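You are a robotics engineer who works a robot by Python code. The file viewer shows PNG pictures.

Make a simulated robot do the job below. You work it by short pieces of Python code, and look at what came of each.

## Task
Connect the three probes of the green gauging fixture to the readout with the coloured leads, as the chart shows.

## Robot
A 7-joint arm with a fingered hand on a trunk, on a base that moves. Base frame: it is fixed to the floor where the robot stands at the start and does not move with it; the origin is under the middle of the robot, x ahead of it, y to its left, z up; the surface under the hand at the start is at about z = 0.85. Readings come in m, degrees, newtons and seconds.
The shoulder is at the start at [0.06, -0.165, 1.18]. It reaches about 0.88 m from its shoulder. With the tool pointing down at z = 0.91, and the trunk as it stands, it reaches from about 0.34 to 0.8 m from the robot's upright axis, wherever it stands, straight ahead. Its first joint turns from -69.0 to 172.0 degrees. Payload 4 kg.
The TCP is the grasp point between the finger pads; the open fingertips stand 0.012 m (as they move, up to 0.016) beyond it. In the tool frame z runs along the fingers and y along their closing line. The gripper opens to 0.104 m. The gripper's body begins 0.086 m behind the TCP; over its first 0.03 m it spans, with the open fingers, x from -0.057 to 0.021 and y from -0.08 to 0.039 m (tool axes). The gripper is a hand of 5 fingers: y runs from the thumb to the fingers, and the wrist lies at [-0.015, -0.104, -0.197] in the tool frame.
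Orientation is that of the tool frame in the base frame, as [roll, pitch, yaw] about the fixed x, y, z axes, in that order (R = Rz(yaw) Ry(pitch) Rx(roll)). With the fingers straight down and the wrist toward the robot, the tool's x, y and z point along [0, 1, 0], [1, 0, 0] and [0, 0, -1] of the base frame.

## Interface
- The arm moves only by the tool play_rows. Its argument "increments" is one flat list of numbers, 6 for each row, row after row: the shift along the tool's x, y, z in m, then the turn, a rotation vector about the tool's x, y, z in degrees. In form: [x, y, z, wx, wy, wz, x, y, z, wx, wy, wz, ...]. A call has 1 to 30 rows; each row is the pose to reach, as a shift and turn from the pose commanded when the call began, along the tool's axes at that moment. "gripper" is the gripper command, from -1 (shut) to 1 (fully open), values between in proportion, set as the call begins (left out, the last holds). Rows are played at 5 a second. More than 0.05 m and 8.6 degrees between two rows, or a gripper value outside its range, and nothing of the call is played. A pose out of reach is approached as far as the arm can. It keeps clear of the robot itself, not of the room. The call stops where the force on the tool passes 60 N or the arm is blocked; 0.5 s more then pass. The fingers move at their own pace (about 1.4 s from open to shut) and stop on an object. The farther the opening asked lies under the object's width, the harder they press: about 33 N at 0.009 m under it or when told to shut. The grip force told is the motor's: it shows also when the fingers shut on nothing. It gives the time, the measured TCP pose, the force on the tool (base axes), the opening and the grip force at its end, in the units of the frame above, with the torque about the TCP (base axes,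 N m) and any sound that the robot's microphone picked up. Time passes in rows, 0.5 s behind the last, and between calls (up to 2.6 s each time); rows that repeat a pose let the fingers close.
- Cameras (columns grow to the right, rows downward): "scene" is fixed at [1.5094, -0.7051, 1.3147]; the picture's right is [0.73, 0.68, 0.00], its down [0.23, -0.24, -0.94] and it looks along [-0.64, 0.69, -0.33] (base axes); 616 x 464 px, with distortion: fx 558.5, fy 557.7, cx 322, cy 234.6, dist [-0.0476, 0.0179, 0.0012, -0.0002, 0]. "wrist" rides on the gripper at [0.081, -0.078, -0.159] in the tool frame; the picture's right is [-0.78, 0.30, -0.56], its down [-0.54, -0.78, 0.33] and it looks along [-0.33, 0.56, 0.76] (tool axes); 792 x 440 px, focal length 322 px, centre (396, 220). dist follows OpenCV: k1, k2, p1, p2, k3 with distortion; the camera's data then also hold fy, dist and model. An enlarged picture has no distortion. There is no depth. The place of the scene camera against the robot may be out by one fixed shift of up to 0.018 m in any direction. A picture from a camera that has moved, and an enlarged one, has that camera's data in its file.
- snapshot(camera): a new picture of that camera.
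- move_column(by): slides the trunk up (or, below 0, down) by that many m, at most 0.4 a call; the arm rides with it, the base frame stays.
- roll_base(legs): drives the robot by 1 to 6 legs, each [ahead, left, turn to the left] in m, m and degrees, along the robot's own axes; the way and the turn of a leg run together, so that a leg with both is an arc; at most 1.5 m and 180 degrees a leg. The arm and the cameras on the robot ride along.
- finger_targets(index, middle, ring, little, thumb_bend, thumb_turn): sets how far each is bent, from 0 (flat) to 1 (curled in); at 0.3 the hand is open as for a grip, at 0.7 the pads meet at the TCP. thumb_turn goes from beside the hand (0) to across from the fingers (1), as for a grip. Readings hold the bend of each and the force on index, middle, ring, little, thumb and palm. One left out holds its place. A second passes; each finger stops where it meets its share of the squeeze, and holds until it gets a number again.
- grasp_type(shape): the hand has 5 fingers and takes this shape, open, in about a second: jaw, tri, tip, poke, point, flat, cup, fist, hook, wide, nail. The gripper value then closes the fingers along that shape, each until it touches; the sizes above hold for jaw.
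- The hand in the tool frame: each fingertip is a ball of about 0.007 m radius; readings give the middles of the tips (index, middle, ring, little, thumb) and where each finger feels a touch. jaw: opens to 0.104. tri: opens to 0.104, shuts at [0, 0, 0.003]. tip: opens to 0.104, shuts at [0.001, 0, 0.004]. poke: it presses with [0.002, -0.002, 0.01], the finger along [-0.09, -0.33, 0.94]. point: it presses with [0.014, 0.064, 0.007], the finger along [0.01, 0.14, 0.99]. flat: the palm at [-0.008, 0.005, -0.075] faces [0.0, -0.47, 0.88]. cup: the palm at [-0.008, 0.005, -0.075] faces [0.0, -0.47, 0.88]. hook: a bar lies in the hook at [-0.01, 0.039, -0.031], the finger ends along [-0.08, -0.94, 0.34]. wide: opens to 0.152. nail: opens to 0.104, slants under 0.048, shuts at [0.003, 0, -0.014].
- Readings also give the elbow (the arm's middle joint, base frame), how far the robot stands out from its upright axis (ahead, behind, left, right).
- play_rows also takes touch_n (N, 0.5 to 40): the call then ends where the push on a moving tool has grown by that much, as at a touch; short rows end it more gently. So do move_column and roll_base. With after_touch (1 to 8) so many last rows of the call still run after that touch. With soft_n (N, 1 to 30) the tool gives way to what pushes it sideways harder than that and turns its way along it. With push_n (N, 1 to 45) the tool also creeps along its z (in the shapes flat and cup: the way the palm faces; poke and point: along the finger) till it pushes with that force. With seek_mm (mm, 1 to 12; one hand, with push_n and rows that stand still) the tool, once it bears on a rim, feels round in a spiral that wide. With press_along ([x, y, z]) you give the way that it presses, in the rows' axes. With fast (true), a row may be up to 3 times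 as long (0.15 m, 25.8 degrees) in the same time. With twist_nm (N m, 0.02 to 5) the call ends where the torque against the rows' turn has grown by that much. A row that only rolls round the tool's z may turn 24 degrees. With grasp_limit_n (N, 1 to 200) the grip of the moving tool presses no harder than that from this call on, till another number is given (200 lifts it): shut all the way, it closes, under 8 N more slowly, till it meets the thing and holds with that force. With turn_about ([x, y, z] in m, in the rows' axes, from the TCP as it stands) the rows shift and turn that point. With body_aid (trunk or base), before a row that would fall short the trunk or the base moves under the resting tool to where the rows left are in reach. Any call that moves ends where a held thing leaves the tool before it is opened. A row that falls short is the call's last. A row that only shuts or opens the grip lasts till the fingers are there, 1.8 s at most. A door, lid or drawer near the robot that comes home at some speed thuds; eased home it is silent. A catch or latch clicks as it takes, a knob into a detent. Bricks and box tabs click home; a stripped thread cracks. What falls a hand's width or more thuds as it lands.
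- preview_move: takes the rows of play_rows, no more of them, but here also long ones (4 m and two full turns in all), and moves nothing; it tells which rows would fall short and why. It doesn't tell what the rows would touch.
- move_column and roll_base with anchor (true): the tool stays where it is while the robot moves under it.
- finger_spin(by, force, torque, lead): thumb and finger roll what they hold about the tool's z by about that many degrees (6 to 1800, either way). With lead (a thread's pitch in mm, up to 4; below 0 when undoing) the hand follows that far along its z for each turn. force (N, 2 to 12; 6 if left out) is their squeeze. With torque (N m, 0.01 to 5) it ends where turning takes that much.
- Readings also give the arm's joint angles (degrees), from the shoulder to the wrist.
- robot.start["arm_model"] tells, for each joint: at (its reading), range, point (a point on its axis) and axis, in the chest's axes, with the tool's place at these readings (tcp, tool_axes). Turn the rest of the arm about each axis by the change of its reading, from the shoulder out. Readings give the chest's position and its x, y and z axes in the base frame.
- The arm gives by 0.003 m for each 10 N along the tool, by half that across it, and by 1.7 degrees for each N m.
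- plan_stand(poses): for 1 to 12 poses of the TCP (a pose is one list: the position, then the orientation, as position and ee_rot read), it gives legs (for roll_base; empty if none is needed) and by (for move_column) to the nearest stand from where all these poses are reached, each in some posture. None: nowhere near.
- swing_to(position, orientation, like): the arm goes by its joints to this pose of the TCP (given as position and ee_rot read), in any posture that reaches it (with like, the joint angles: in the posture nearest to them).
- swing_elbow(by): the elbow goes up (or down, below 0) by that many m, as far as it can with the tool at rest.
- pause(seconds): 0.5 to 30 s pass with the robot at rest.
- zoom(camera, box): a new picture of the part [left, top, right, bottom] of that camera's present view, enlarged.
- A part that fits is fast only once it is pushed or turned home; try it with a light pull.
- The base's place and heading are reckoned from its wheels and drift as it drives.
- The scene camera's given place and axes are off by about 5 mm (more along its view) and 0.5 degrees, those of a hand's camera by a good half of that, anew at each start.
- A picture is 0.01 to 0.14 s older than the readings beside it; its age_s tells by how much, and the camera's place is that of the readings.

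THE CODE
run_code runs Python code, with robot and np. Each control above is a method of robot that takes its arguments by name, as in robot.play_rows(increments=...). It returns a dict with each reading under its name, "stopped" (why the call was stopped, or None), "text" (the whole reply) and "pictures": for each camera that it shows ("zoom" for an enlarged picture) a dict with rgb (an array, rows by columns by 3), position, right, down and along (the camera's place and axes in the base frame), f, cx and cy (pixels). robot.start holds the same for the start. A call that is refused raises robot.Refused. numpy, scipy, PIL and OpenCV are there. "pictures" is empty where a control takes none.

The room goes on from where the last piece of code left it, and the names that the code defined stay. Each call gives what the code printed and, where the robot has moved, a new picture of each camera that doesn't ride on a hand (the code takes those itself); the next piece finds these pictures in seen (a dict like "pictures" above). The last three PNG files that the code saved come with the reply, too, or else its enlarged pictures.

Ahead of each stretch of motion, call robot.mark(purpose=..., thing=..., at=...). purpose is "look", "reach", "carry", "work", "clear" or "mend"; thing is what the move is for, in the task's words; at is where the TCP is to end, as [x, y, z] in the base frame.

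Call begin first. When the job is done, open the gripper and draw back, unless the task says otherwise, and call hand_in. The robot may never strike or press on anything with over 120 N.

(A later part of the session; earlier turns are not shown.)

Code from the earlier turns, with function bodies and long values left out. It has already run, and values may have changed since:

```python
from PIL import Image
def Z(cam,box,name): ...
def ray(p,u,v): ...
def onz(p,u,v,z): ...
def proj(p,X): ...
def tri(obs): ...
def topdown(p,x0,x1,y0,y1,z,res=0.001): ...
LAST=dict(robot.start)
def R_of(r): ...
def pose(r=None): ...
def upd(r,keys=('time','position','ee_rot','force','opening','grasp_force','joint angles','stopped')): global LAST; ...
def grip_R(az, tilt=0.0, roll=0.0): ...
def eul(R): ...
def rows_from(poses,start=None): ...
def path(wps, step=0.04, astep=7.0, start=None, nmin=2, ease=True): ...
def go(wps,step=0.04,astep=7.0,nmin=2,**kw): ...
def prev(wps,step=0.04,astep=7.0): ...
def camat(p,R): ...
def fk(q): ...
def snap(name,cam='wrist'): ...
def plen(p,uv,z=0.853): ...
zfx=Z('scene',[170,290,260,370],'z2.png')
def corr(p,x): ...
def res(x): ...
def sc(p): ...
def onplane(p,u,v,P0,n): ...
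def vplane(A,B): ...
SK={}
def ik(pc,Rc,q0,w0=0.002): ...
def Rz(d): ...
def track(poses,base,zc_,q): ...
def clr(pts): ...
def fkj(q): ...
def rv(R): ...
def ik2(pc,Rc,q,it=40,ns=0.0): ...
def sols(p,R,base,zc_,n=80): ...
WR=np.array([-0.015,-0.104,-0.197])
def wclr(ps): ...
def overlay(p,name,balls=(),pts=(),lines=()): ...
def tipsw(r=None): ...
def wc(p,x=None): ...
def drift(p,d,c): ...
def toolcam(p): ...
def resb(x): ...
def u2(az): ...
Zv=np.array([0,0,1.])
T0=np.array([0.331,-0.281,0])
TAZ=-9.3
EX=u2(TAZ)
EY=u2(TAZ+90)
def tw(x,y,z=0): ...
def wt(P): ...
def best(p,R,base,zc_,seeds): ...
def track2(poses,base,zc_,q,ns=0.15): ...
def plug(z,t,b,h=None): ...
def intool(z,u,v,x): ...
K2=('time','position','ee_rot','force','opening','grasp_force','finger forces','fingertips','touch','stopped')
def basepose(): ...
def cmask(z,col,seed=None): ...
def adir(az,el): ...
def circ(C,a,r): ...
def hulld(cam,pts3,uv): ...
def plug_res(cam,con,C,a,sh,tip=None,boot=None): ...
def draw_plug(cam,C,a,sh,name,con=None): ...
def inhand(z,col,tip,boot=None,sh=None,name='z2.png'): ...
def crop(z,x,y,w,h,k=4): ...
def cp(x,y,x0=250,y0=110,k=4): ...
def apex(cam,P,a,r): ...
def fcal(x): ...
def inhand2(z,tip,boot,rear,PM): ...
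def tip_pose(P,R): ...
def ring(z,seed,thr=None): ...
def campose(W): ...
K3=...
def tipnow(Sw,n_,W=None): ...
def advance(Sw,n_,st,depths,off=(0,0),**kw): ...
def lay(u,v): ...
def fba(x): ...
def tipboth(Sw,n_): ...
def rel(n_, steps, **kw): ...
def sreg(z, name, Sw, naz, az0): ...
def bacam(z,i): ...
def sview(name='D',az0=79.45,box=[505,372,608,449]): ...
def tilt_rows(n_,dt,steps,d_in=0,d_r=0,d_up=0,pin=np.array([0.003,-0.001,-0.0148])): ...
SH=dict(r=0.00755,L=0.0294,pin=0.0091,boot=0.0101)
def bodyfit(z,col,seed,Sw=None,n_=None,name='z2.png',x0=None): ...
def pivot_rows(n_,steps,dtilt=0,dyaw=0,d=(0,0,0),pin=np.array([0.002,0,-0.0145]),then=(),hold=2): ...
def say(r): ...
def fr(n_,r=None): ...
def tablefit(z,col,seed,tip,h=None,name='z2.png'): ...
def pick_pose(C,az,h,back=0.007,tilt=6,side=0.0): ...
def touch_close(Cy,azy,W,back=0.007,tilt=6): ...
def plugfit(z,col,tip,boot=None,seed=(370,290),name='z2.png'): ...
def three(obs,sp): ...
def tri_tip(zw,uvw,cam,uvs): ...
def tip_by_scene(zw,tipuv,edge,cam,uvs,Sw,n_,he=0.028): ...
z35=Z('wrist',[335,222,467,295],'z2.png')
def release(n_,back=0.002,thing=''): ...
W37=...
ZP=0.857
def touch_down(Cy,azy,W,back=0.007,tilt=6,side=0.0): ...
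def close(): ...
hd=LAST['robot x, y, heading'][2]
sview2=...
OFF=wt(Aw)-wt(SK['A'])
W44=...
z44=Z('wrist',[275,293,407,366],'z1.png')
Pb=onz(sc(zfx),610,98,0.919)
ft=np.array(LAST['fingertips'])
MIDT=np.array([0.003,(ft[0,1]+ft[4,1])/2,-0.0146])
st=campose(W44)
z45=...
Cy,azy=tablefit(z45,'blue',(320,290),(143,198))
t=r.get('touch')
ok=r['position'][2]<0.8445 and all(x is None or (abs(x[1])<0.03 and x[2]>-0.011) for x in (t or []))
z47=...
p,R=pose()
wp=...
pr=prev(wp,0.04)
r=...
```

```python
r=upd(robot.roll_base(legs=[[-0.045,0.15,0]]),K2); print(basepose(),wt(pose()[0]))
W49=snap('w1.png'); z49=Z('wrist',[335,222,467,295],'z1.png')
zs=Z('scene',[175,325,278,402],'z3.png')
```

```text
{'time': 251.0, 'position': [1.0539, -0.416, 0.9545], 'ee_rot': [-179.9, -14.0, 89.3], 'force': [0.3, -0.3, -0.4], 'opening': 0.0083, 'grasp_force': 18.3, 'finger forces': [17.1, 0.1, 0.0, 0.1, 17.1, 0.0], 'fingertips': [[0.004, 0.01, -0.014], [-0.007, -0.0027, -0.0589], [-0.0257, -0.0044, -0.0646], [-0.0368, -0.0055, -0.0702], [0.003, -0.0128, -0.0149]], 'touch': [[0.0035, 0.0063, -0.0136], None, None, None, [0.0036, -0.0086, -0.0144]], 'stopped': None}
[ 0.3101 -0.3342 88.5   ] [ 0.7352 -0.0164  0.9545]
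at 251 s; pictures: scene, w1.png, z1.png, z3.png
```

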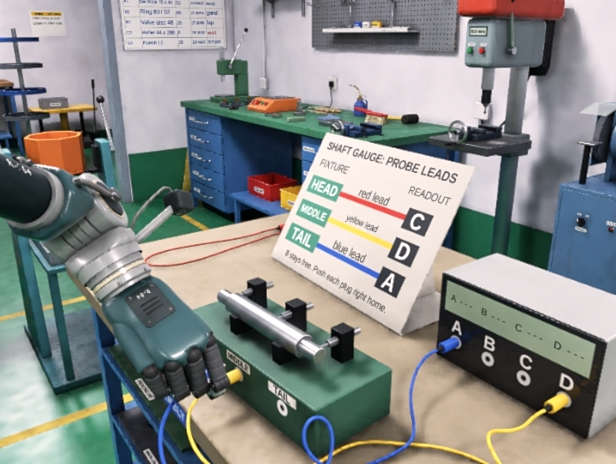

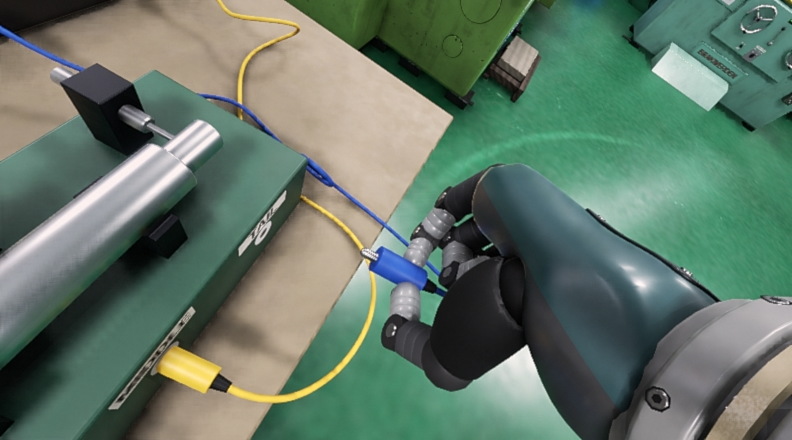

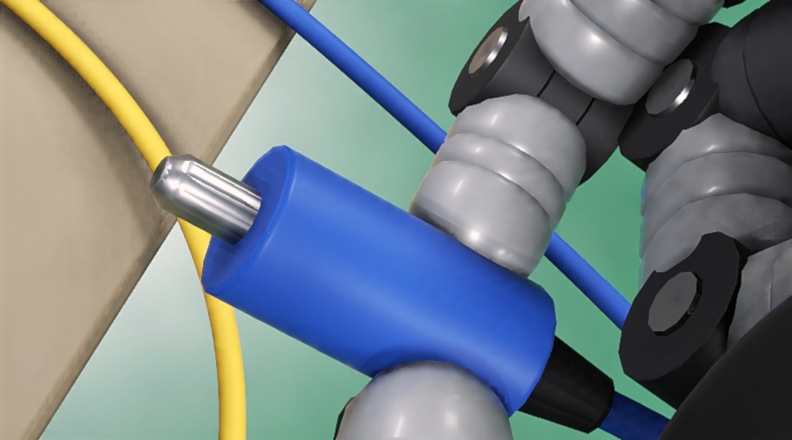

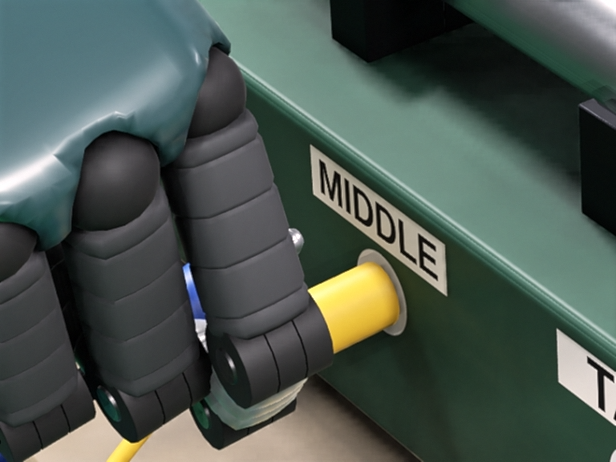

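```python
zs49=zs
zT=Z('wrist',[200,195,332,268],'z1.png'); zM=Z('wrist',[90,330,222,403],'z3.png')
Image.fromarray(np.vstack([zT['rgb'],zM['rgb']])).save('z1.png')
plugfit(z47,'blue',(158,179),(609,415))
TIP,AXS=plugfit(z49,'blue',(157,174),(606,410))
```

```text
tip [ 0.0339 -0.0014 -0.0119] yaw,el [-2.5  4.5] r 0.00729 pinch behind front 0.0213 cost 51.2
tip [ 0.034  -0.001  -0.0118] yaw,el [-1.9  4.2] r 0.00736 pinch behind front 0.0214 cost 52.3
at 251 s; pictures: z3.png, z1.png, z2.png
```

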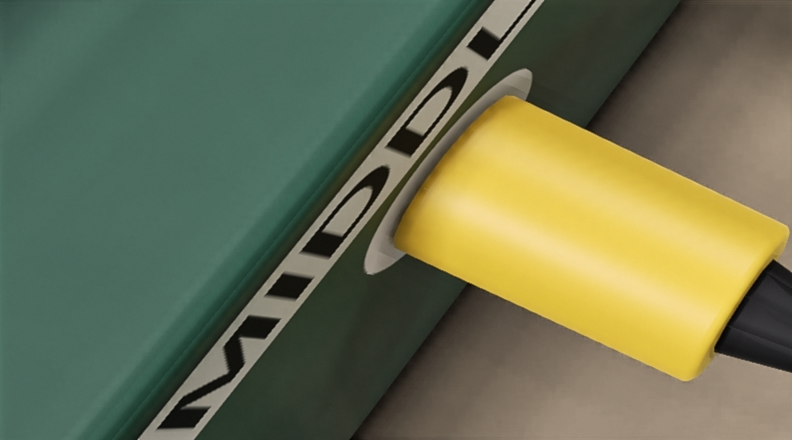

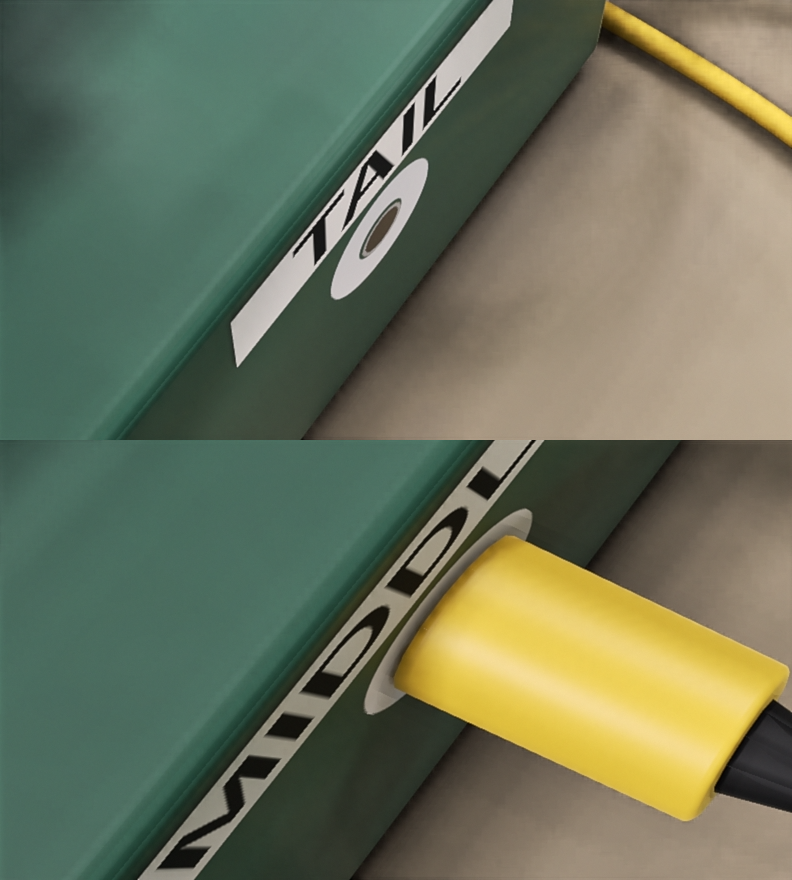

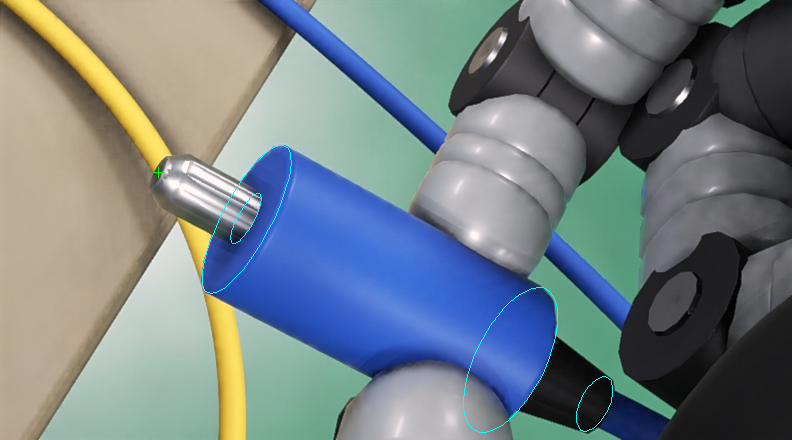

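```python
def two(o1,o2,sp):
    hs=np.linspace(0.87,0.91,401); L=[np.linalg.norm(onz(wc(o1[0]),*o1[1:],h)-onz(wc(o2[0]),*o2[1:],h)) for h in hs]
    h=hs[np.argmin(np.abs(np.array(L)-sp))]; X=[onz(wc(z),u,v,h) for z,u,v in (o1,o2)]; return X,np.degrees(np.arctan2(*(X[1]-X[0])[[1,0]]))+90
X2,NAZ=two((zM,450,169),(zT,381,228),0.0957); print(X2,NAZ); n_=u2(NAZ); Tw=X2[1]
cam=sreg(zs49,'TAIL',Tw,NAZ,84.09); Tt,e=tri_tip(z49,(157,174),cam,(300,238)); print('tip by two cameras',Tt,e,'plain',TIP, proj(cam,X2[0]))
Dw=Tw+0.003*Zv-0.0003*np.cross(n_,Zv); Ri=grip_R(NAZ-1.9,7); st=campose(W49)
wp=[tip_pose(Dw-0.04*n_+0.025*Zv,grip_R(NAZ,11)),tip_pose(Dw-0.008*n_,Ri)]
pr=prev(wp,0.02)
if 'every row' in pr['text']:
    robot.mark(purpose='work',thing='blue lead plug into socket TAIL',at=[float(v) for v in tip_pose(Dw+0.009*n_,Ri)[0]])
    ps=path(wp,0.016,start=st)
    r=upd(robot.play_rows(increments=rows_from(ps+ps[-1:],st)),K3); print(r['joint angles'])
    st=tipboth(Dw,n_); z50=Z('wrist',[335,222,467,295],'z2.png')
    cam=sview2('TAIL',Tw,84.09,[210,370,313,447])
```

```text
[array([ 0.9784, -0.3091,  0.889 ]), array([ 1.0737, -0.3179,  0.889 ])] 84.74989020372723
tip by two cameras [ 0.0339 -0.0005 -0.0105] [np.float64(0.0002515286524758729), np.float64(0.00025152865247604953)] plain [ 0.034  -0.001  -0.0118] [[382.6781 293.5728]]
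8 every row is in reach
fingertips at the last pose, as now bent (base frame): [[1.08, -0.357, 0.889], [1.066, -0.372, 0.932], [1.061, -0.39, 0.936], [1.058, -0.402, 0.94], [1.057, -0.355, 0.89]]
{'time': 253.4, 'position': [1.0696, -0.3598, 0.8774], 'ee_rot': [180.0, -6.9, 82.9], 'force': [-0.6, -0.2, 0.1], 'mean force': None, 'ft_torque': [0.06, -0.03, -0.05], 'opening': 0.0083, 'finger forces': [17.0, 0.0, 0.0, 0.1, 16.9, 0.0], 'fingertips': [[0.004, 0.01, -0.014], [-0.007, -0.0027, -0.0589], [-0.0257, -0.0044, -0.0646], [-0.0368, -0.0055, -0.0702], [0.003, -0.0128, -0.0149]], 'touch': [[0.0029, 0.0063, -0.0142], None, None, None, [0.0031, -0.008, -0.0152]], 'sound': None, 'stopped': None}
[47.1, 76.8, -85.9, 113.7, 31.5, -83.2, 142.8]
cam tip: in -9.1 right 0.7 up 1.3 | read tip: in -9.7 right 0.1 up 1.3 |
at 254 s; pictures: scene, z2.png, z1.png
```

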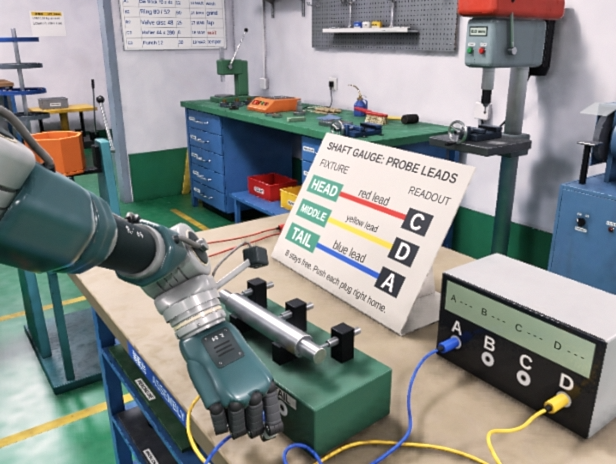

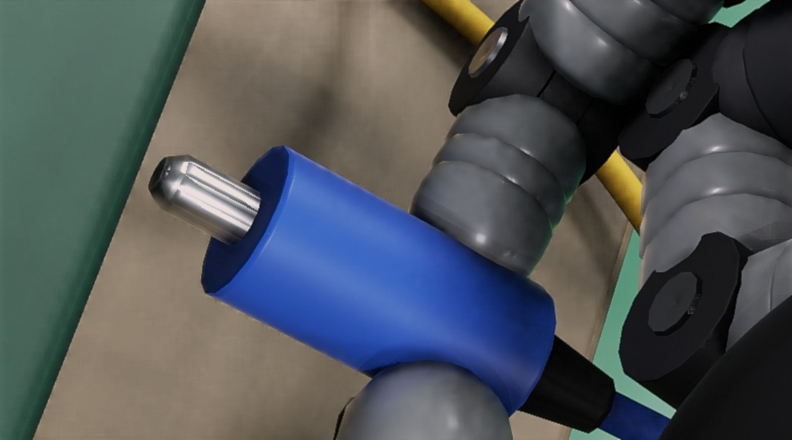

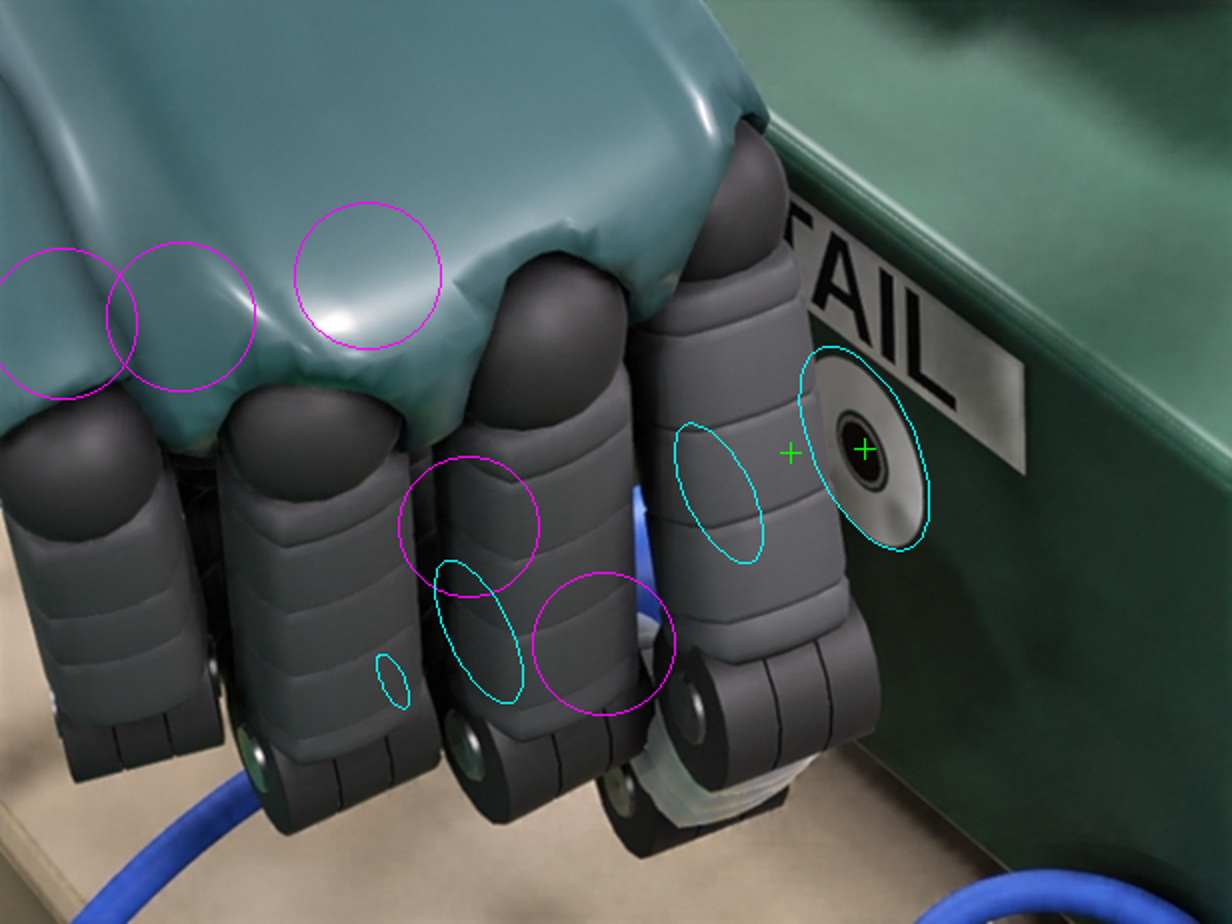

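```python
r=rel(n_,[(3,-0.4,-0.4),(5.5,-0.4,-0.4)]+[(5.5+k*1.2,-0.4,-0.4) for k in range(1,11)],touch_n=3.5); fr(n_,r)
st=tipboth(Dw,n_); z51=Z('wrist',[335,222,467,295],'z2.png'); cam=sview2('TAIL',Tw,84.09,[210,370,313,447])
for z,e in((z35,[(334,2),(176,437)]),):
    pass
print('edge-based depth', [round(((campose(z51)[0]+campose(z51)[1]@TIP-Tw)@n_)*1e3,1)])
```

```text
{'time': 256.4, 'position': [1.07, -0.3501, 0.876], 'ee_rot': [179.9, -7.2, 82.9], 'force': [0.9, -2.3, -0.2], 'mean force': None, 'ft_torque': [0.05, 0.0, 0.01], 'finger forces': [17.6, 0.0, 0.0, 0.0, 16.5, 0.0], 'touch': [[0.0034, 0.0063, -0.0137], None, None, None, [0.0015, -0.0073, -0.0148]], 'stopped': "stopped in row 9: the force on the tool changed by as much as was asked; the commanded pose now lies on the row's line, as far along as the tool got"}
force in -2.2 right 1.1 up -0.2
cam tip: in 0.9 right -0.5 up 0.2 | read tip: in -0.1 right -0.4 up 0.0 | 
edge-based depth [np.float64(0.9)]
at 256 s; pictures: scene, z2.png, z1.png
```

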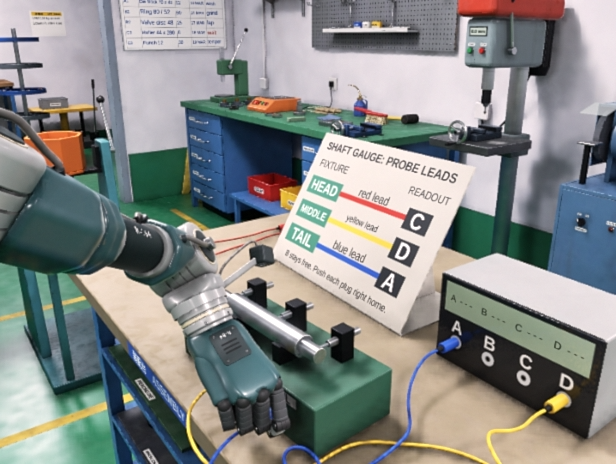

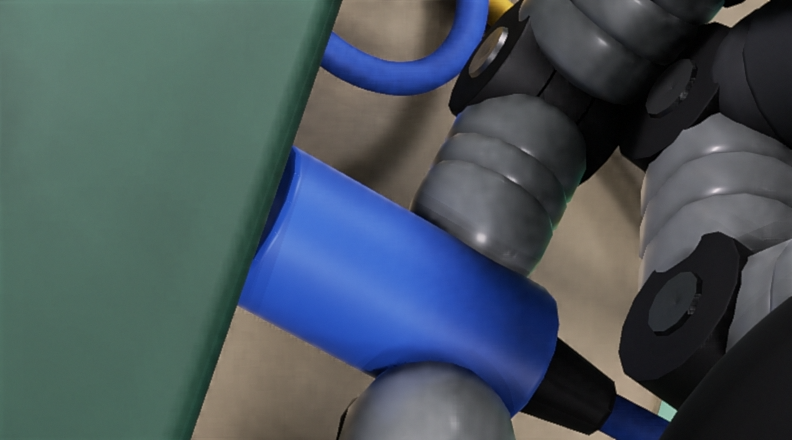

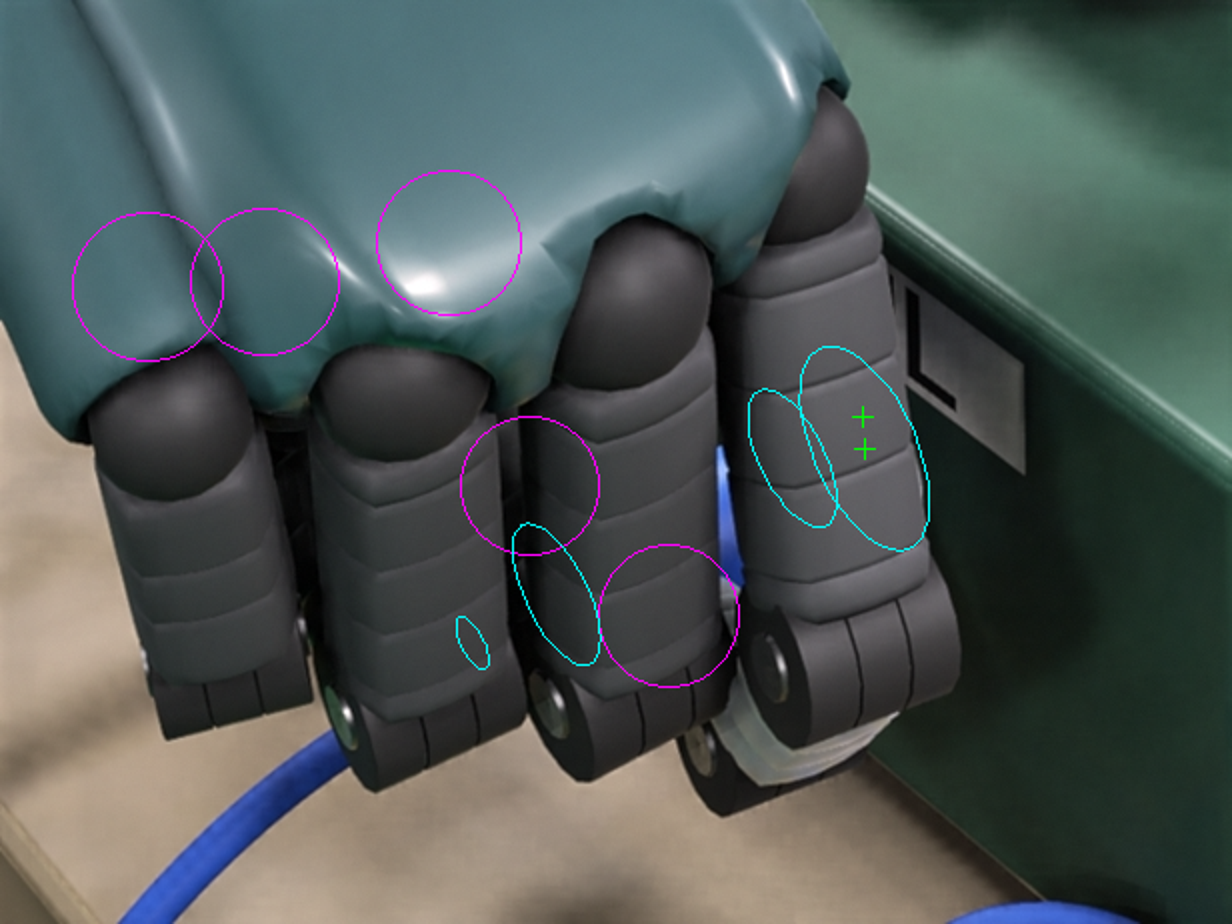

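```python
r=upd(robot.play_rows(increments=pivot_rows(n_,6,dtilt=-1.5,dyaw=-3,d=(5,0,0.6),then=[(0.8*k,0,0) for k in range(1,12)],hold=0),touch_n=13,grasp_limit_n=22),K3); say(r); F=fr(n_,r)
st=tipboth(Dw,n_); z52=Z('wrist',[335,222,467,295],'z2.png')
```

```text
{'time': 260.0, 'position': [1.0699, -0.3419, 0.8759], 'ee_rot': [179.9, -5.3, 79.6], 'force': [0.1, -11.2, 1.6], 'mean force': None, 'ft_torque': [0.17, 0.05, -0.04], 'opening': 0.0082, 'finger forces': [20.0, 0.0, 0.0, 0.0, 19.0, 0.0], 'fingertips': [[0.0049, 0.0099, -0.014], [-0.007, -0.0027, -0.0589], [-0.0257, -0.0044, -0.0646], [-0.0368, -0.0055, -0.0702], [0.001, -0.0127, -0.0157]], 'touch': [[0.003, 0.0061, -0.0146], None, None, None, [0.0022, -0.0087, -0.015]], 'sound': None, 'stopped': None}
['heard: snap']
force in -11.1 right 1.1 up 1.6
cam tip: in 8.4 right 2.0 up -2.4 | read tip: in 8.5 right 0.6 up -1.2 |
at 260 s; pictures: scene, z2.png
```

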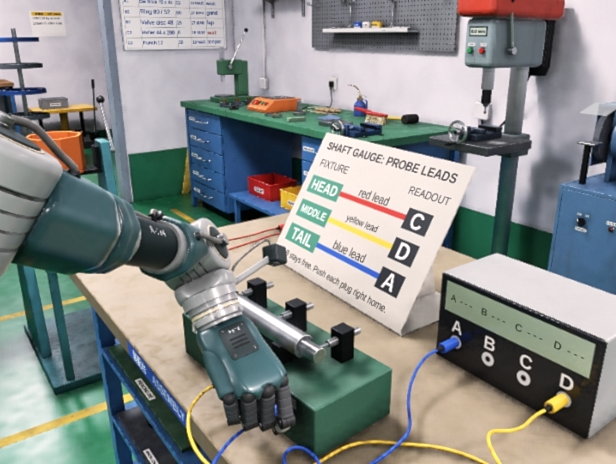

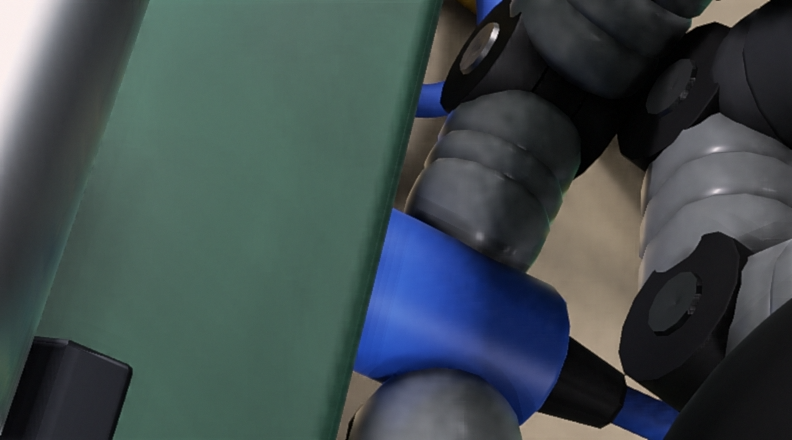

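```python
r=rel(n_,[(-3.5,0,0),(-7,0,0),(-10.5,0,0),(-10.5,0,0),(-10.5,0,0)]); F=fr(n_,r); st=tipboth(Dw,n_)
if F<2.5:
    d=-min(4,(4.5-F)/2.2); r=rel(n_,[(d/2,0,0),(d,0,0),(d,0,0),(d,0,0)]); F=fr(n_,r); st=tipboth(Dw,n_)
print('table corner',wt(onz(wc(W37),296,49,0.85)),'offset now',wt(Tw)-wt(SK['TAIL']))
zs=Z('scene',[130,195,300,300],'z1.png')
```

```text
{'time': 261.1, 'position': [1.0707, -0.3447, 0.8764], 'ee_rot': [180.0, -5.4, 80.0], 'force': [-0.6, 2.3, 0.8], 'mean force': [-0.17, 0.98, 0.24], 'ft_torque': [-0.01, -0.01, 0.04], 'finger forces': [20.5, 0.0, 0.1, 0.0, 20.1, 0.0], 'touch': [[0.0043, 0.0067, -0.0137], None, None, None, [0.004, -0.0095, -0.0154]], 'stopped': None}
force in 1.0 right -0.3 up 0.2
cam tip: in 5.9 right 0.5 up -0.1 | read tip: in 5.7 right 1.5 up -0.6 | 
{'time': 262.0, 'position': [1.0703, -0.3451, 0.8768], 'ee_rot': [180.0, -5.5, 80.1], 'force': [-1.2, 6.8, 0.5], 'mean force': [-1.15, 6.03, -0.13], 'ft_torque': [-0.1, -0.03, 0.09], 'finger forces': [20.7, 0.1, 0.1, 0.0, 21.5, 0.1], 'touch': [[0.0035, 0.0048, -0.0141], None, None, None, [0.0054, -0.0091, -0.0151]], 'stopped': None}
force in 5.9 right -1.7 up -0.1
cam tip: in 5.5 right -0.1 up 0.3 | read tip: in 5.3 right 1.0 up -0.1 | 
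table corner [-0.0271  0.0151  0.85  ] offset now [-0.0201  0.0206  0.0004]
at 262 s; pictures: scene, z1.png
```

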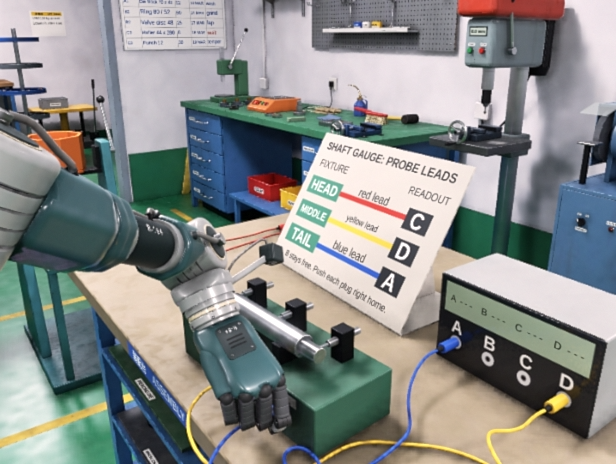

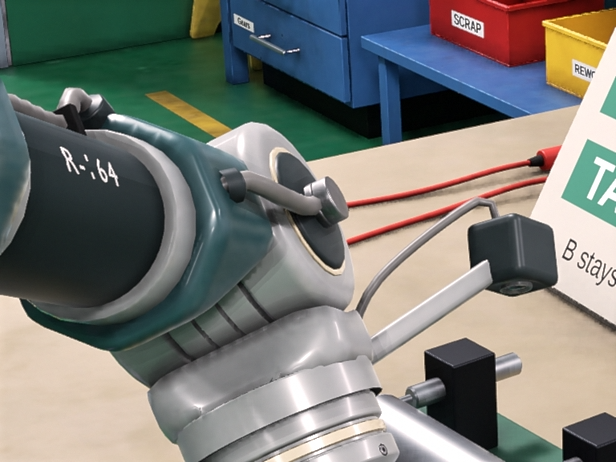

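```python
print(pose(), basepose())
```

```text
(array([ 1.0703, -0.3451,  0.8768]), array([[ 0.1711,  0.9851,  0.0165],
       [ 0.9806, -0.1719,  0.0944],
       [ 0.0958,  0.    , -0.9954]])) [ 0.3099 -0.3342 88.5   ]
at 262 s; pictures: none, as the robot has not moved
```

```python
r=release(n_,0.003,'blue lead plug in socket TAIL')
```

```text
{'time': 263.5, 'position': [1.0715, -0.3539, 0.9033], 'ee_rot': [179.9, -5.4, 79.9], 'force': [0.2, 0.0, 0.3], 'opening': 0.0287, 'grasp_force': 0.0, 'finger forces': [0.1, 0.0, 0.0, 0.0, 0.0, 0.0], 'fingertips': [[0.0018, 0.0208, -0.0137], [-0.0078, -0.0022, -0.0475], [-0.0253, -0.0052, -0.059], [-0.0371, -0.0076, -0.0648], [0.0023, -0.022, -0.0149]], 'touch': None, 'stopped': None}
at 263 s; pictures: scene
```

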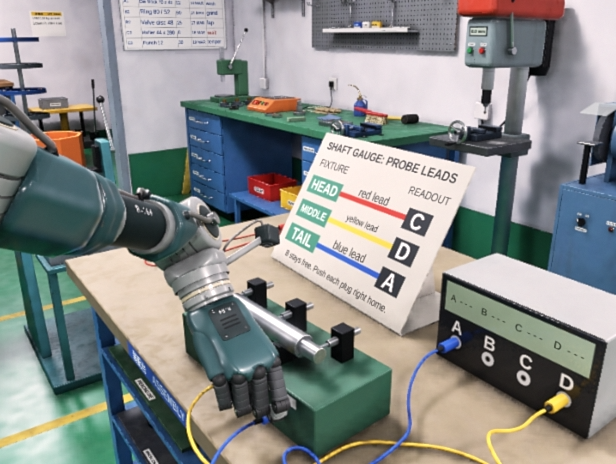

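```python
print(LAST['text'])
print(TAZ, T0, EX, EY, wt(pose()[0]), basepose())
W=snap('w.png')
```

```text
time: 263.5
position: [1.0715, -0.3539, 0.9033]
ee_rot: [179.9, -5.4, 79.9]
force: [0.2, 0.0, 0.3]
ft_torque: [0.03, 0.03, 0.0]
opening: 0.0287
grasp_force: 0.0
shape: nail
bend: [0.71, 0.93, 0.97, 0.98, 0.5, 1.0]
finger forces: [0.1, 0.0, 0.0, 0.0, 0.0, 0.0]
fingertips: [[0.0018, 0.0208, -0.0137], [-0.0078, -0.0022, -0.0475], [-0.0253, -0.0052, -0.059], [-0.0371, -0.0076, -0.0648], [0.0023, -0.022, -0.0149]]
joint angles: [49.1, 76.7, -82.2, 114.4, 36.6, -89.0, 140.5]
elbow: [1.0948, -0.6217, 1.2418]
joints allow a turn about the tool's z of: [50.0, -100.0]
trunk travel left (down, up): [-0.798, 0.112]
robot x, y, heading: [0.5829, -0.661, 79.2]
stands out: [0.42, 0.24, 0.24, 0.565]
chest position: [0.5882, -0.6628, 1.3022]
chest axes: [[0.1878, 0.9822, -0.0012], [-0.9822, 0.1878, 0.0037], [0.0039, 0.0005, 1.0]]
-9.3 [ 0.331 -0.281  0.   ] [ 0.9869 -0.1616  0.    ] [0.1616 0.9869 0.    ] [0.7425 0.0477 0.9033] [ 0.31   -0.3343 88.5   ]
at 263 s; pictures: w.png
```

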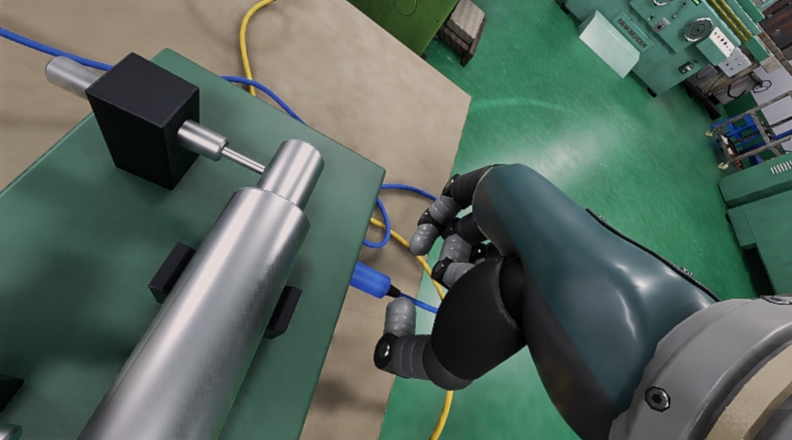

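```python
hd=LAST['robot x, y, heading'][2]
p,R=pose()
wps=[(tw(0.735,0.03,0.975),grip_R(hd+3,6)),(tw(0.66,0.04,1.04),grip_R(hd+14,7)),(tw(0.335,0.17,1.02),grip_R(hd+58,8))]
r=prev(wps,0.045)
if 'every row' in r['text']:
    robot.mark(purpose='reach',thing='red lead plug',at=[float(v) for v in tw(0.03,0.46,1.0)])
    r=go(wps,0.045,gripper=-0.56); say(r)
    W=snap('w.png'); print(basepose(),wt(pose()[0]))
```

```text
14 every row is in reach
fingertips at the last pose, as now bent (base frame): [[0.702, -0.152, 1.035], [0.696, -0.18, 1.067], [0.708, -0.195, 1.076], [0.716, -0.205, 1.08], [0.673, -0.184, 1.036]]
{'time': 266.8, 'position': [0.6861, -0.1658, 1.0218], 'ee_rot': [179.8, -8.0, 137.3], 'force': [0.2, -0.1, 0.1], 'opening': 0.0225, 'grasp_force': 0.0, 'joint angles': [71.1, 27.6, -85.6, 115.2, 35.9, -103.4, 115.6], 'stopped': None}
[ 0.3099 -0.3343 88.5   ] [0.3318 0.1711 1.0218]
at 267 s; pictures: scene, w.png
```

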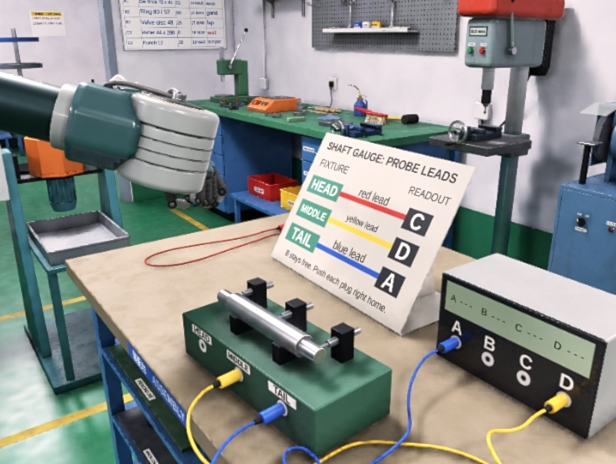

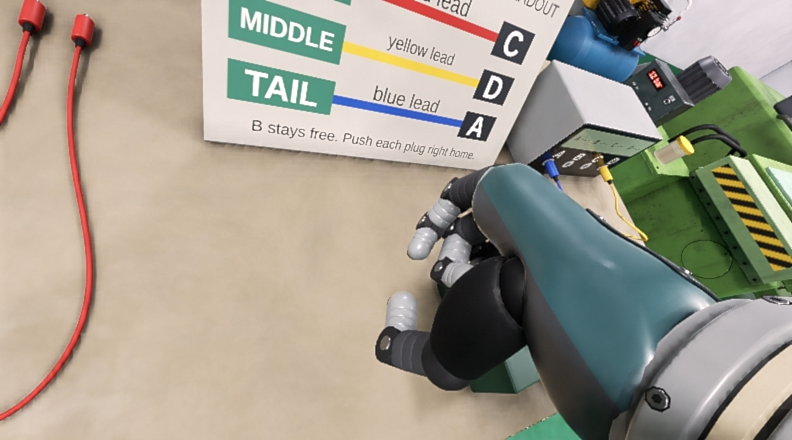

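```python
z=Z('wrist',[0,0,180,100],'z1.png')
cw=wc(W)
for nm,(u,v) in dict(R1=(33,12),R2=(82,30),chart=(204,141)).items():
    print(nm,wt(onz(cw,u,v,ZP if nm!='chart' else 0.851)))
print([wt(onz(cw,u,v,0.852)).round(3) for u,v in [(75,100),(85,230),(85,320),(0,416),(15,75),(0,125)]])
```

```text
R1 [0.0871 0.5187 0.857 ]
R2 [0.1241 0.5075 0.857 ]
chart [0.2315 0.3852 0.851 ]
[array([0.125, 0.419, 0.852]), array([0.144, 0.283, 0.852]), array([0.15 , 0.208, 0.852]), array([0.113, 0.152, 0.852]), array([0.083, 0.44 , 0.852]), array([0.082, 0.383, 0.852])]
at 267 s; pictures: z1.png
```

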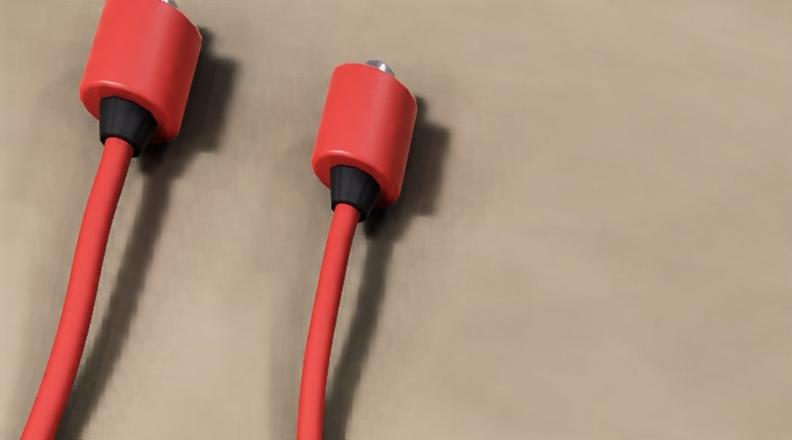

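```python
def simlegs(b,legs):
    x,y,h=b; out=[]
    for a,l,t in legs:
        for k in range(20):
            hm=np.radians(h+t/40); x+=(a*np.cos(hm)-l*np.sin(hm))/20; y+=(a*np.sin(hm)+l*np.cos(hm))/20; h+=t/20; out.append((x,y,h))
        print(np.round([x,y,h],3))
    return np.array(out)
legs=[[0.0,0.33,0],[0,0.398,-58.5],[0.125,0.33,0]]
o=simlegs(basepose(),legs)
# clearance to the table (x>-0.03,y>0.01)
d=[np.hypot(max(-0.03-x,0),max(0.01-y,0)) for x,y,h in o]; print(min(d),np.round(d[::4],3))
```

```text
[-0.02  -0.326 88.5  ]
[-0.347 -0.131 30.   ]
[-0.404  0.217 30.   ]
0.3321724177163946 [0.344 0.342 0.34  0.339 0.337 0.335 0.332 0.333 0.336 0.342 0.343 0.336
 0.343 0.354 0.366]
at 267 s; pictures: none, as the robot has not moved
```

```python
legs=[[-0.035,0.34,0],[0,0.405,-58.5],[0.135,0.34,0]]
o=simlegs(basepose(),legs)
d=[np.hypot(max(-0.03-x,0),max(0.01-y,0)) for x,y,h in o]; print(min(d),np.round(d[::4],3))
e=o[-1]; hh=np.radians(e[2]); pe=tw(e[0]+0.506*np.cos(hh),e[1]+0.506*np.sin(hh),1.02); print(wt(pe))
robot.mark(purpose='reach',thing='red lead plug',at=[float(v) for v in pe])
r=upd(robot.roll_base(legs=legs)); say(r); print(basepose(),wt(pose()[0]))
W=snap('w.png')
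```

```text
[-0.031 -0.36  88.5  ]
[-0.364 -0.162 30.   ]
[-0.417  0.2   30.   ]
0.34561772227823384 [0.346 0.351 0.356 0.361 0.366 0.37  0.369 0.369 0.371 0.373 0.37  0.357
 0.358 0.369 0.379]
[0.021  0.4528 1.02  ]
{'time': 274.0, 'position': [0.4384, 0.1542, 1.0208], 'ee_rot': [179.9, -8.2, 79.1], 'force': [0.4, 0.2, 0.0], 'opening': 0.0225, 'grasp_force': 0.1, 'joint angles': [71.0, 27.6, -85.6, 115.1, 35.8, -103.3, 115.6], 'stopped': None}
[-0.4068  0.1935 30.4   ] [0.0357 0.4468 1.0208]
at 274 s; pictures: scene, w.png
```

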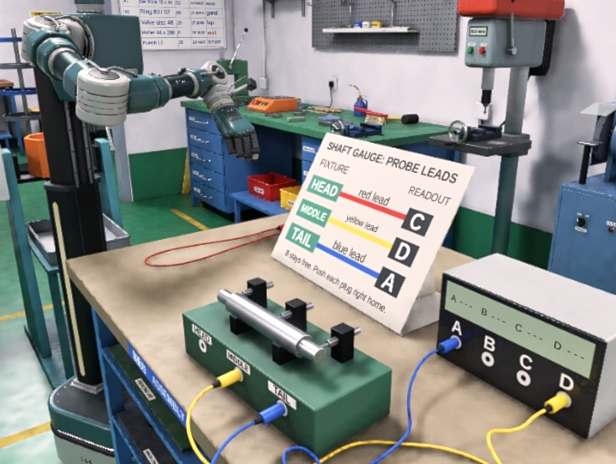

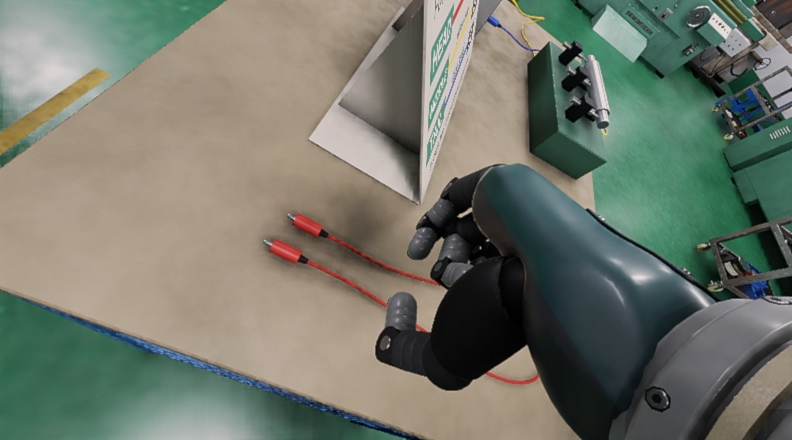

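```python
z=Z('wrist',[236,195,362,265],'z1.png')
```

```text
at 274 s; pictures: z1.png
```

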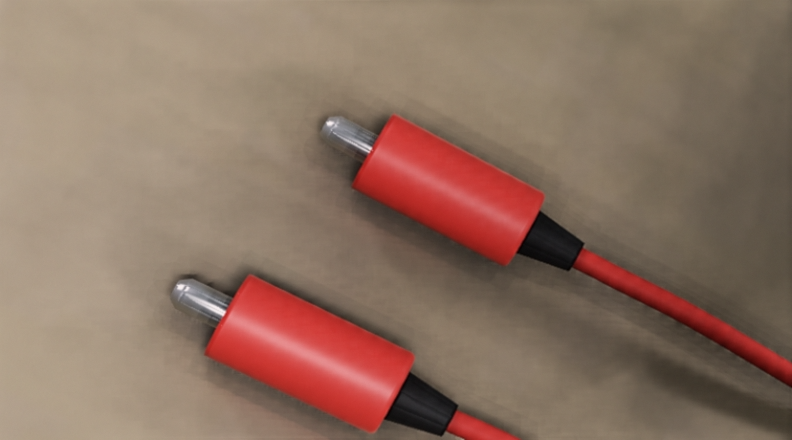

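```python
C2,az2=tablefit(z,'red',(450,190),(321,124),name='z2.png')
Cy,azy=tablefit(z,'red',(310,350),(172,288),name='z3.png')
print((C2-Cy)@u2(azy),(C2-Cy)@np.cross(u2(azy),Zv))
print(LAST['fingertips'],MIDT,LAST['opening'],SH)
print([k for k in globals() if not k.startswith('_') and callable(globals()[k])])
```

```text
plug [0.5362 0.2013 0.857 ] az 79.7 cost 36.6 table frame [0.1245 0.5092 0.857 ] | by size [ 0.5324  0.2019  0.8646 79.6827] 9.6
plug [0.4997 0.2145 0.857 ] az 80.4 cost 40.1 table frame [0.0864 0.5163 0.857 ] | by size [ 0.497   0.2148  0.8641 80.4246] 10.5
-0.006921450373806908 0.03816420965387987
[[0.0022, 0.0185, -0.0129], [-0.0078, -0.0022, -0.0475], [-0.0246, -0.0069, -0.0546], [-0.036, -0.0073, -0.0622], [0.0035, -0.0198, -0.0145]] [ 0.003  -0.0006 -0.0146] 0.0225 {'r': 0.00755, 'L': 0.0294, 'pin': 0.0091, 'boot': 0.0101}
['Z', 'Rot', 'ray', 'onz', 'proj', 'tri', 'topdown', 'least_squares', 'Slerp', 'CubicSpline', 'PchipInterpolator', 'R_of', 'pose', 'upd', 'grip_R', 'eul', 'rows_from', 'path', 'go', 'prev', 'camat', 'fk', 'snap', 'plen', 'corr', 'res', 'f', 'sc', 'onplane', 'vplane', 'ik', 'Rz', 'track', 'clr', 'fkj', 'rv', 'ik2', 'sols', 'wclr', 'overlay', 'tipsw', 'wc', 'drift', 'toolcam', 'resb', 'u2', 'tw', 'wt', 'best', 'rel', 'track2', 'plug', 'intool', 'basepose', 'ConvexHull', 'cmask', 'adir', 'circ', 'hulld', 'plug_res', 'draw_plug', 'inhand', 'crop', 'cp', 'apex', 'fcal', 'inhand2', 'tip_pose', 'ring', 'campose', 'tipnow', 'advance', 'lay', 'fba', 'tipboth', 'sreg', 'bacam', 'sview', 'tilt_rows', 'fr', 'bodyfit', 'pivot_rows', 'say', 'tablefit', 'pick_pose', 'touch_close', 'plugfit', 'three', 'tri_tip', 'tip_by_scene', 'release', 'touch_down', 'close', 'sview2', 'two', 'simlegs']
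at 274 s; pictures: z2.png, z3.png
```

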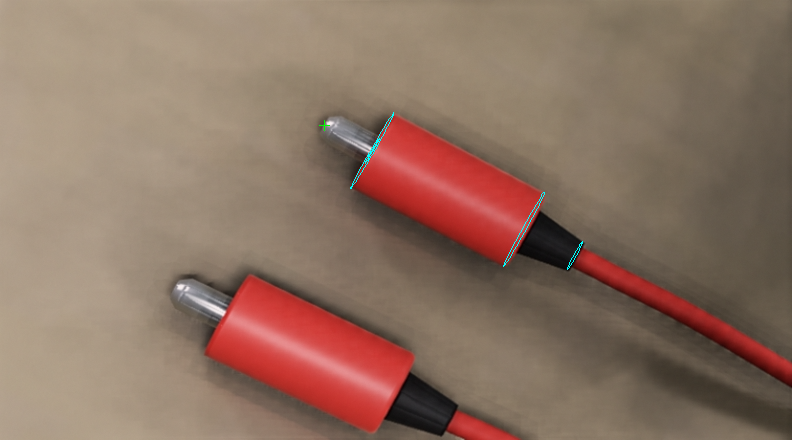

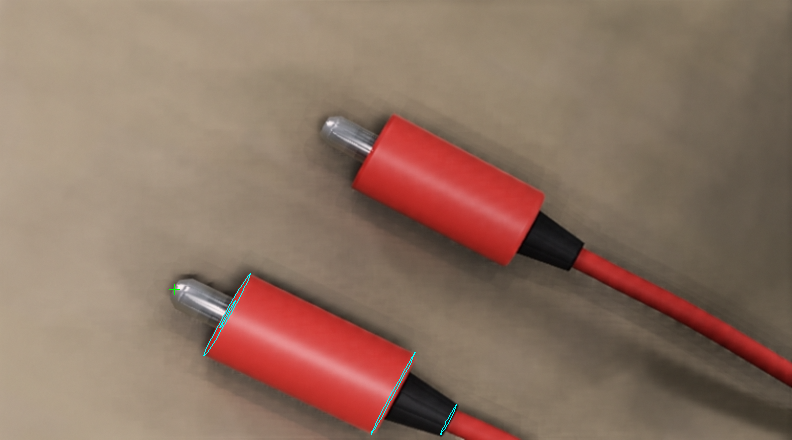

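```python
t=LAST['fingertips']; MIDT=(np.array(t[0])+np.array(t[4]))/2; print(MIDT)
robot.mark(purpose='reach',thing='red lead plug',at=[float(v) for v in pick_pose(Cy,azy,0.857,tilt=5)[0]])
g=pick_pose(Cy,azy,0.925,back=-0.004,tilt=5)
mid=(0.25*pose()[0]+0.75*g[0])*[1,1,0]+0.965*Zv
r=go([(mid,grip_R(azy,6)),g],0.035); say(r)
W=snap('w.png')
```

```text
[ 0.0029 -0.0007 -0.0137]
{'time': 276.0, 'position': [0.5007, 0.216, 0.9118], 'ee_rot': [179.9, -4.8, 80.3], 'force': [0.6, -0.3, 0.2], 'opening': 0.0225, 'grasp_force': 0.1, 'joint angles': [65.1, 15.8, -90.5, 85.5, 29.1, -86.7, 108.1], 'stopped': None}
at 276 s; pictures: scene, w.png
```

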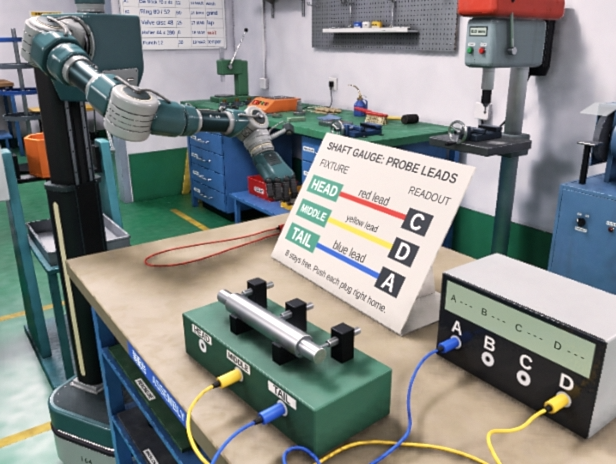

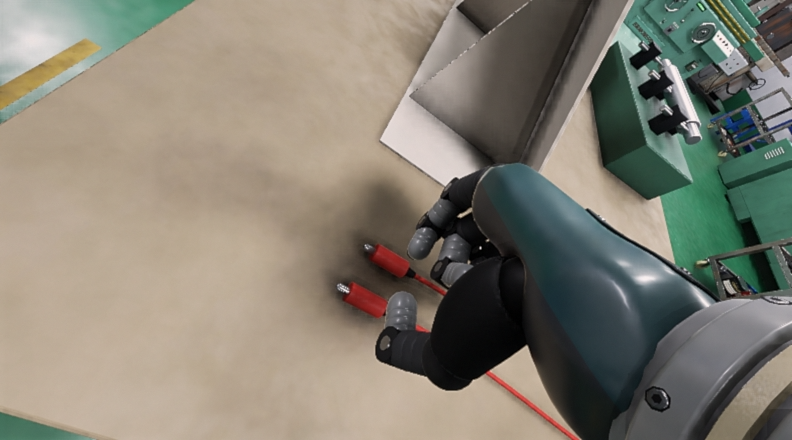

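```python
zB=Z('wrist',[305,235,467,325],'z1.png')
```

```text
at 276 s; pictures: z1.png
```

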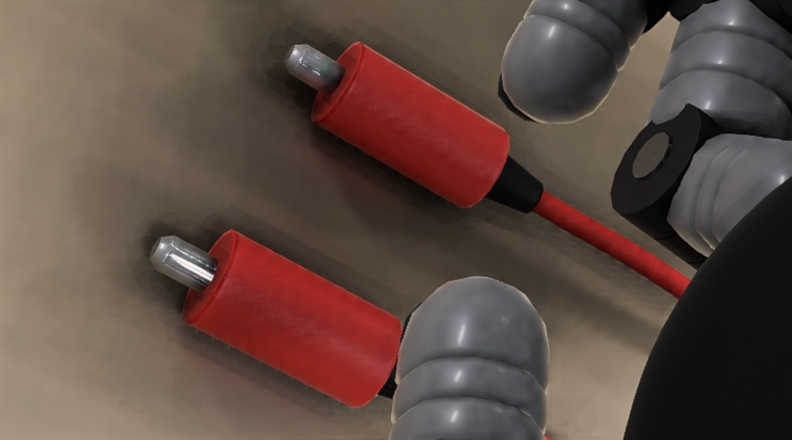

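```python
Cy0,C20=Cy.copy(),C2.copy()
C2,az2=tablefit(zB,'red',(410,125),(289,56),name='z2.png')
Cy,azy=tablefit(zB,'red',(290,320),(155,248),name='z3.png')
print(Cy-Cy0,C2-C20)
```

```text
plug [0.5372 0.1995 0.857 ] az 79.8 cost 16.9 table frame [0.1258 0.5075 0.857 ] | by size [ 0.5371  0.1996  0.8572 79.8624] 16.8
plug [0.5007 0.2128 0.857 ] az 80.4 cost 16.4 table frame [0.0876 0.5148 0.857 ] | by size [ 0.5004  0.2132  0.8579 80.4264] 15.1
[ 0.001  -0.0017  0.    ] [ 0.001  -0.0018  0.    ]
at 276 s; pictures: z2.png, z3.png
```

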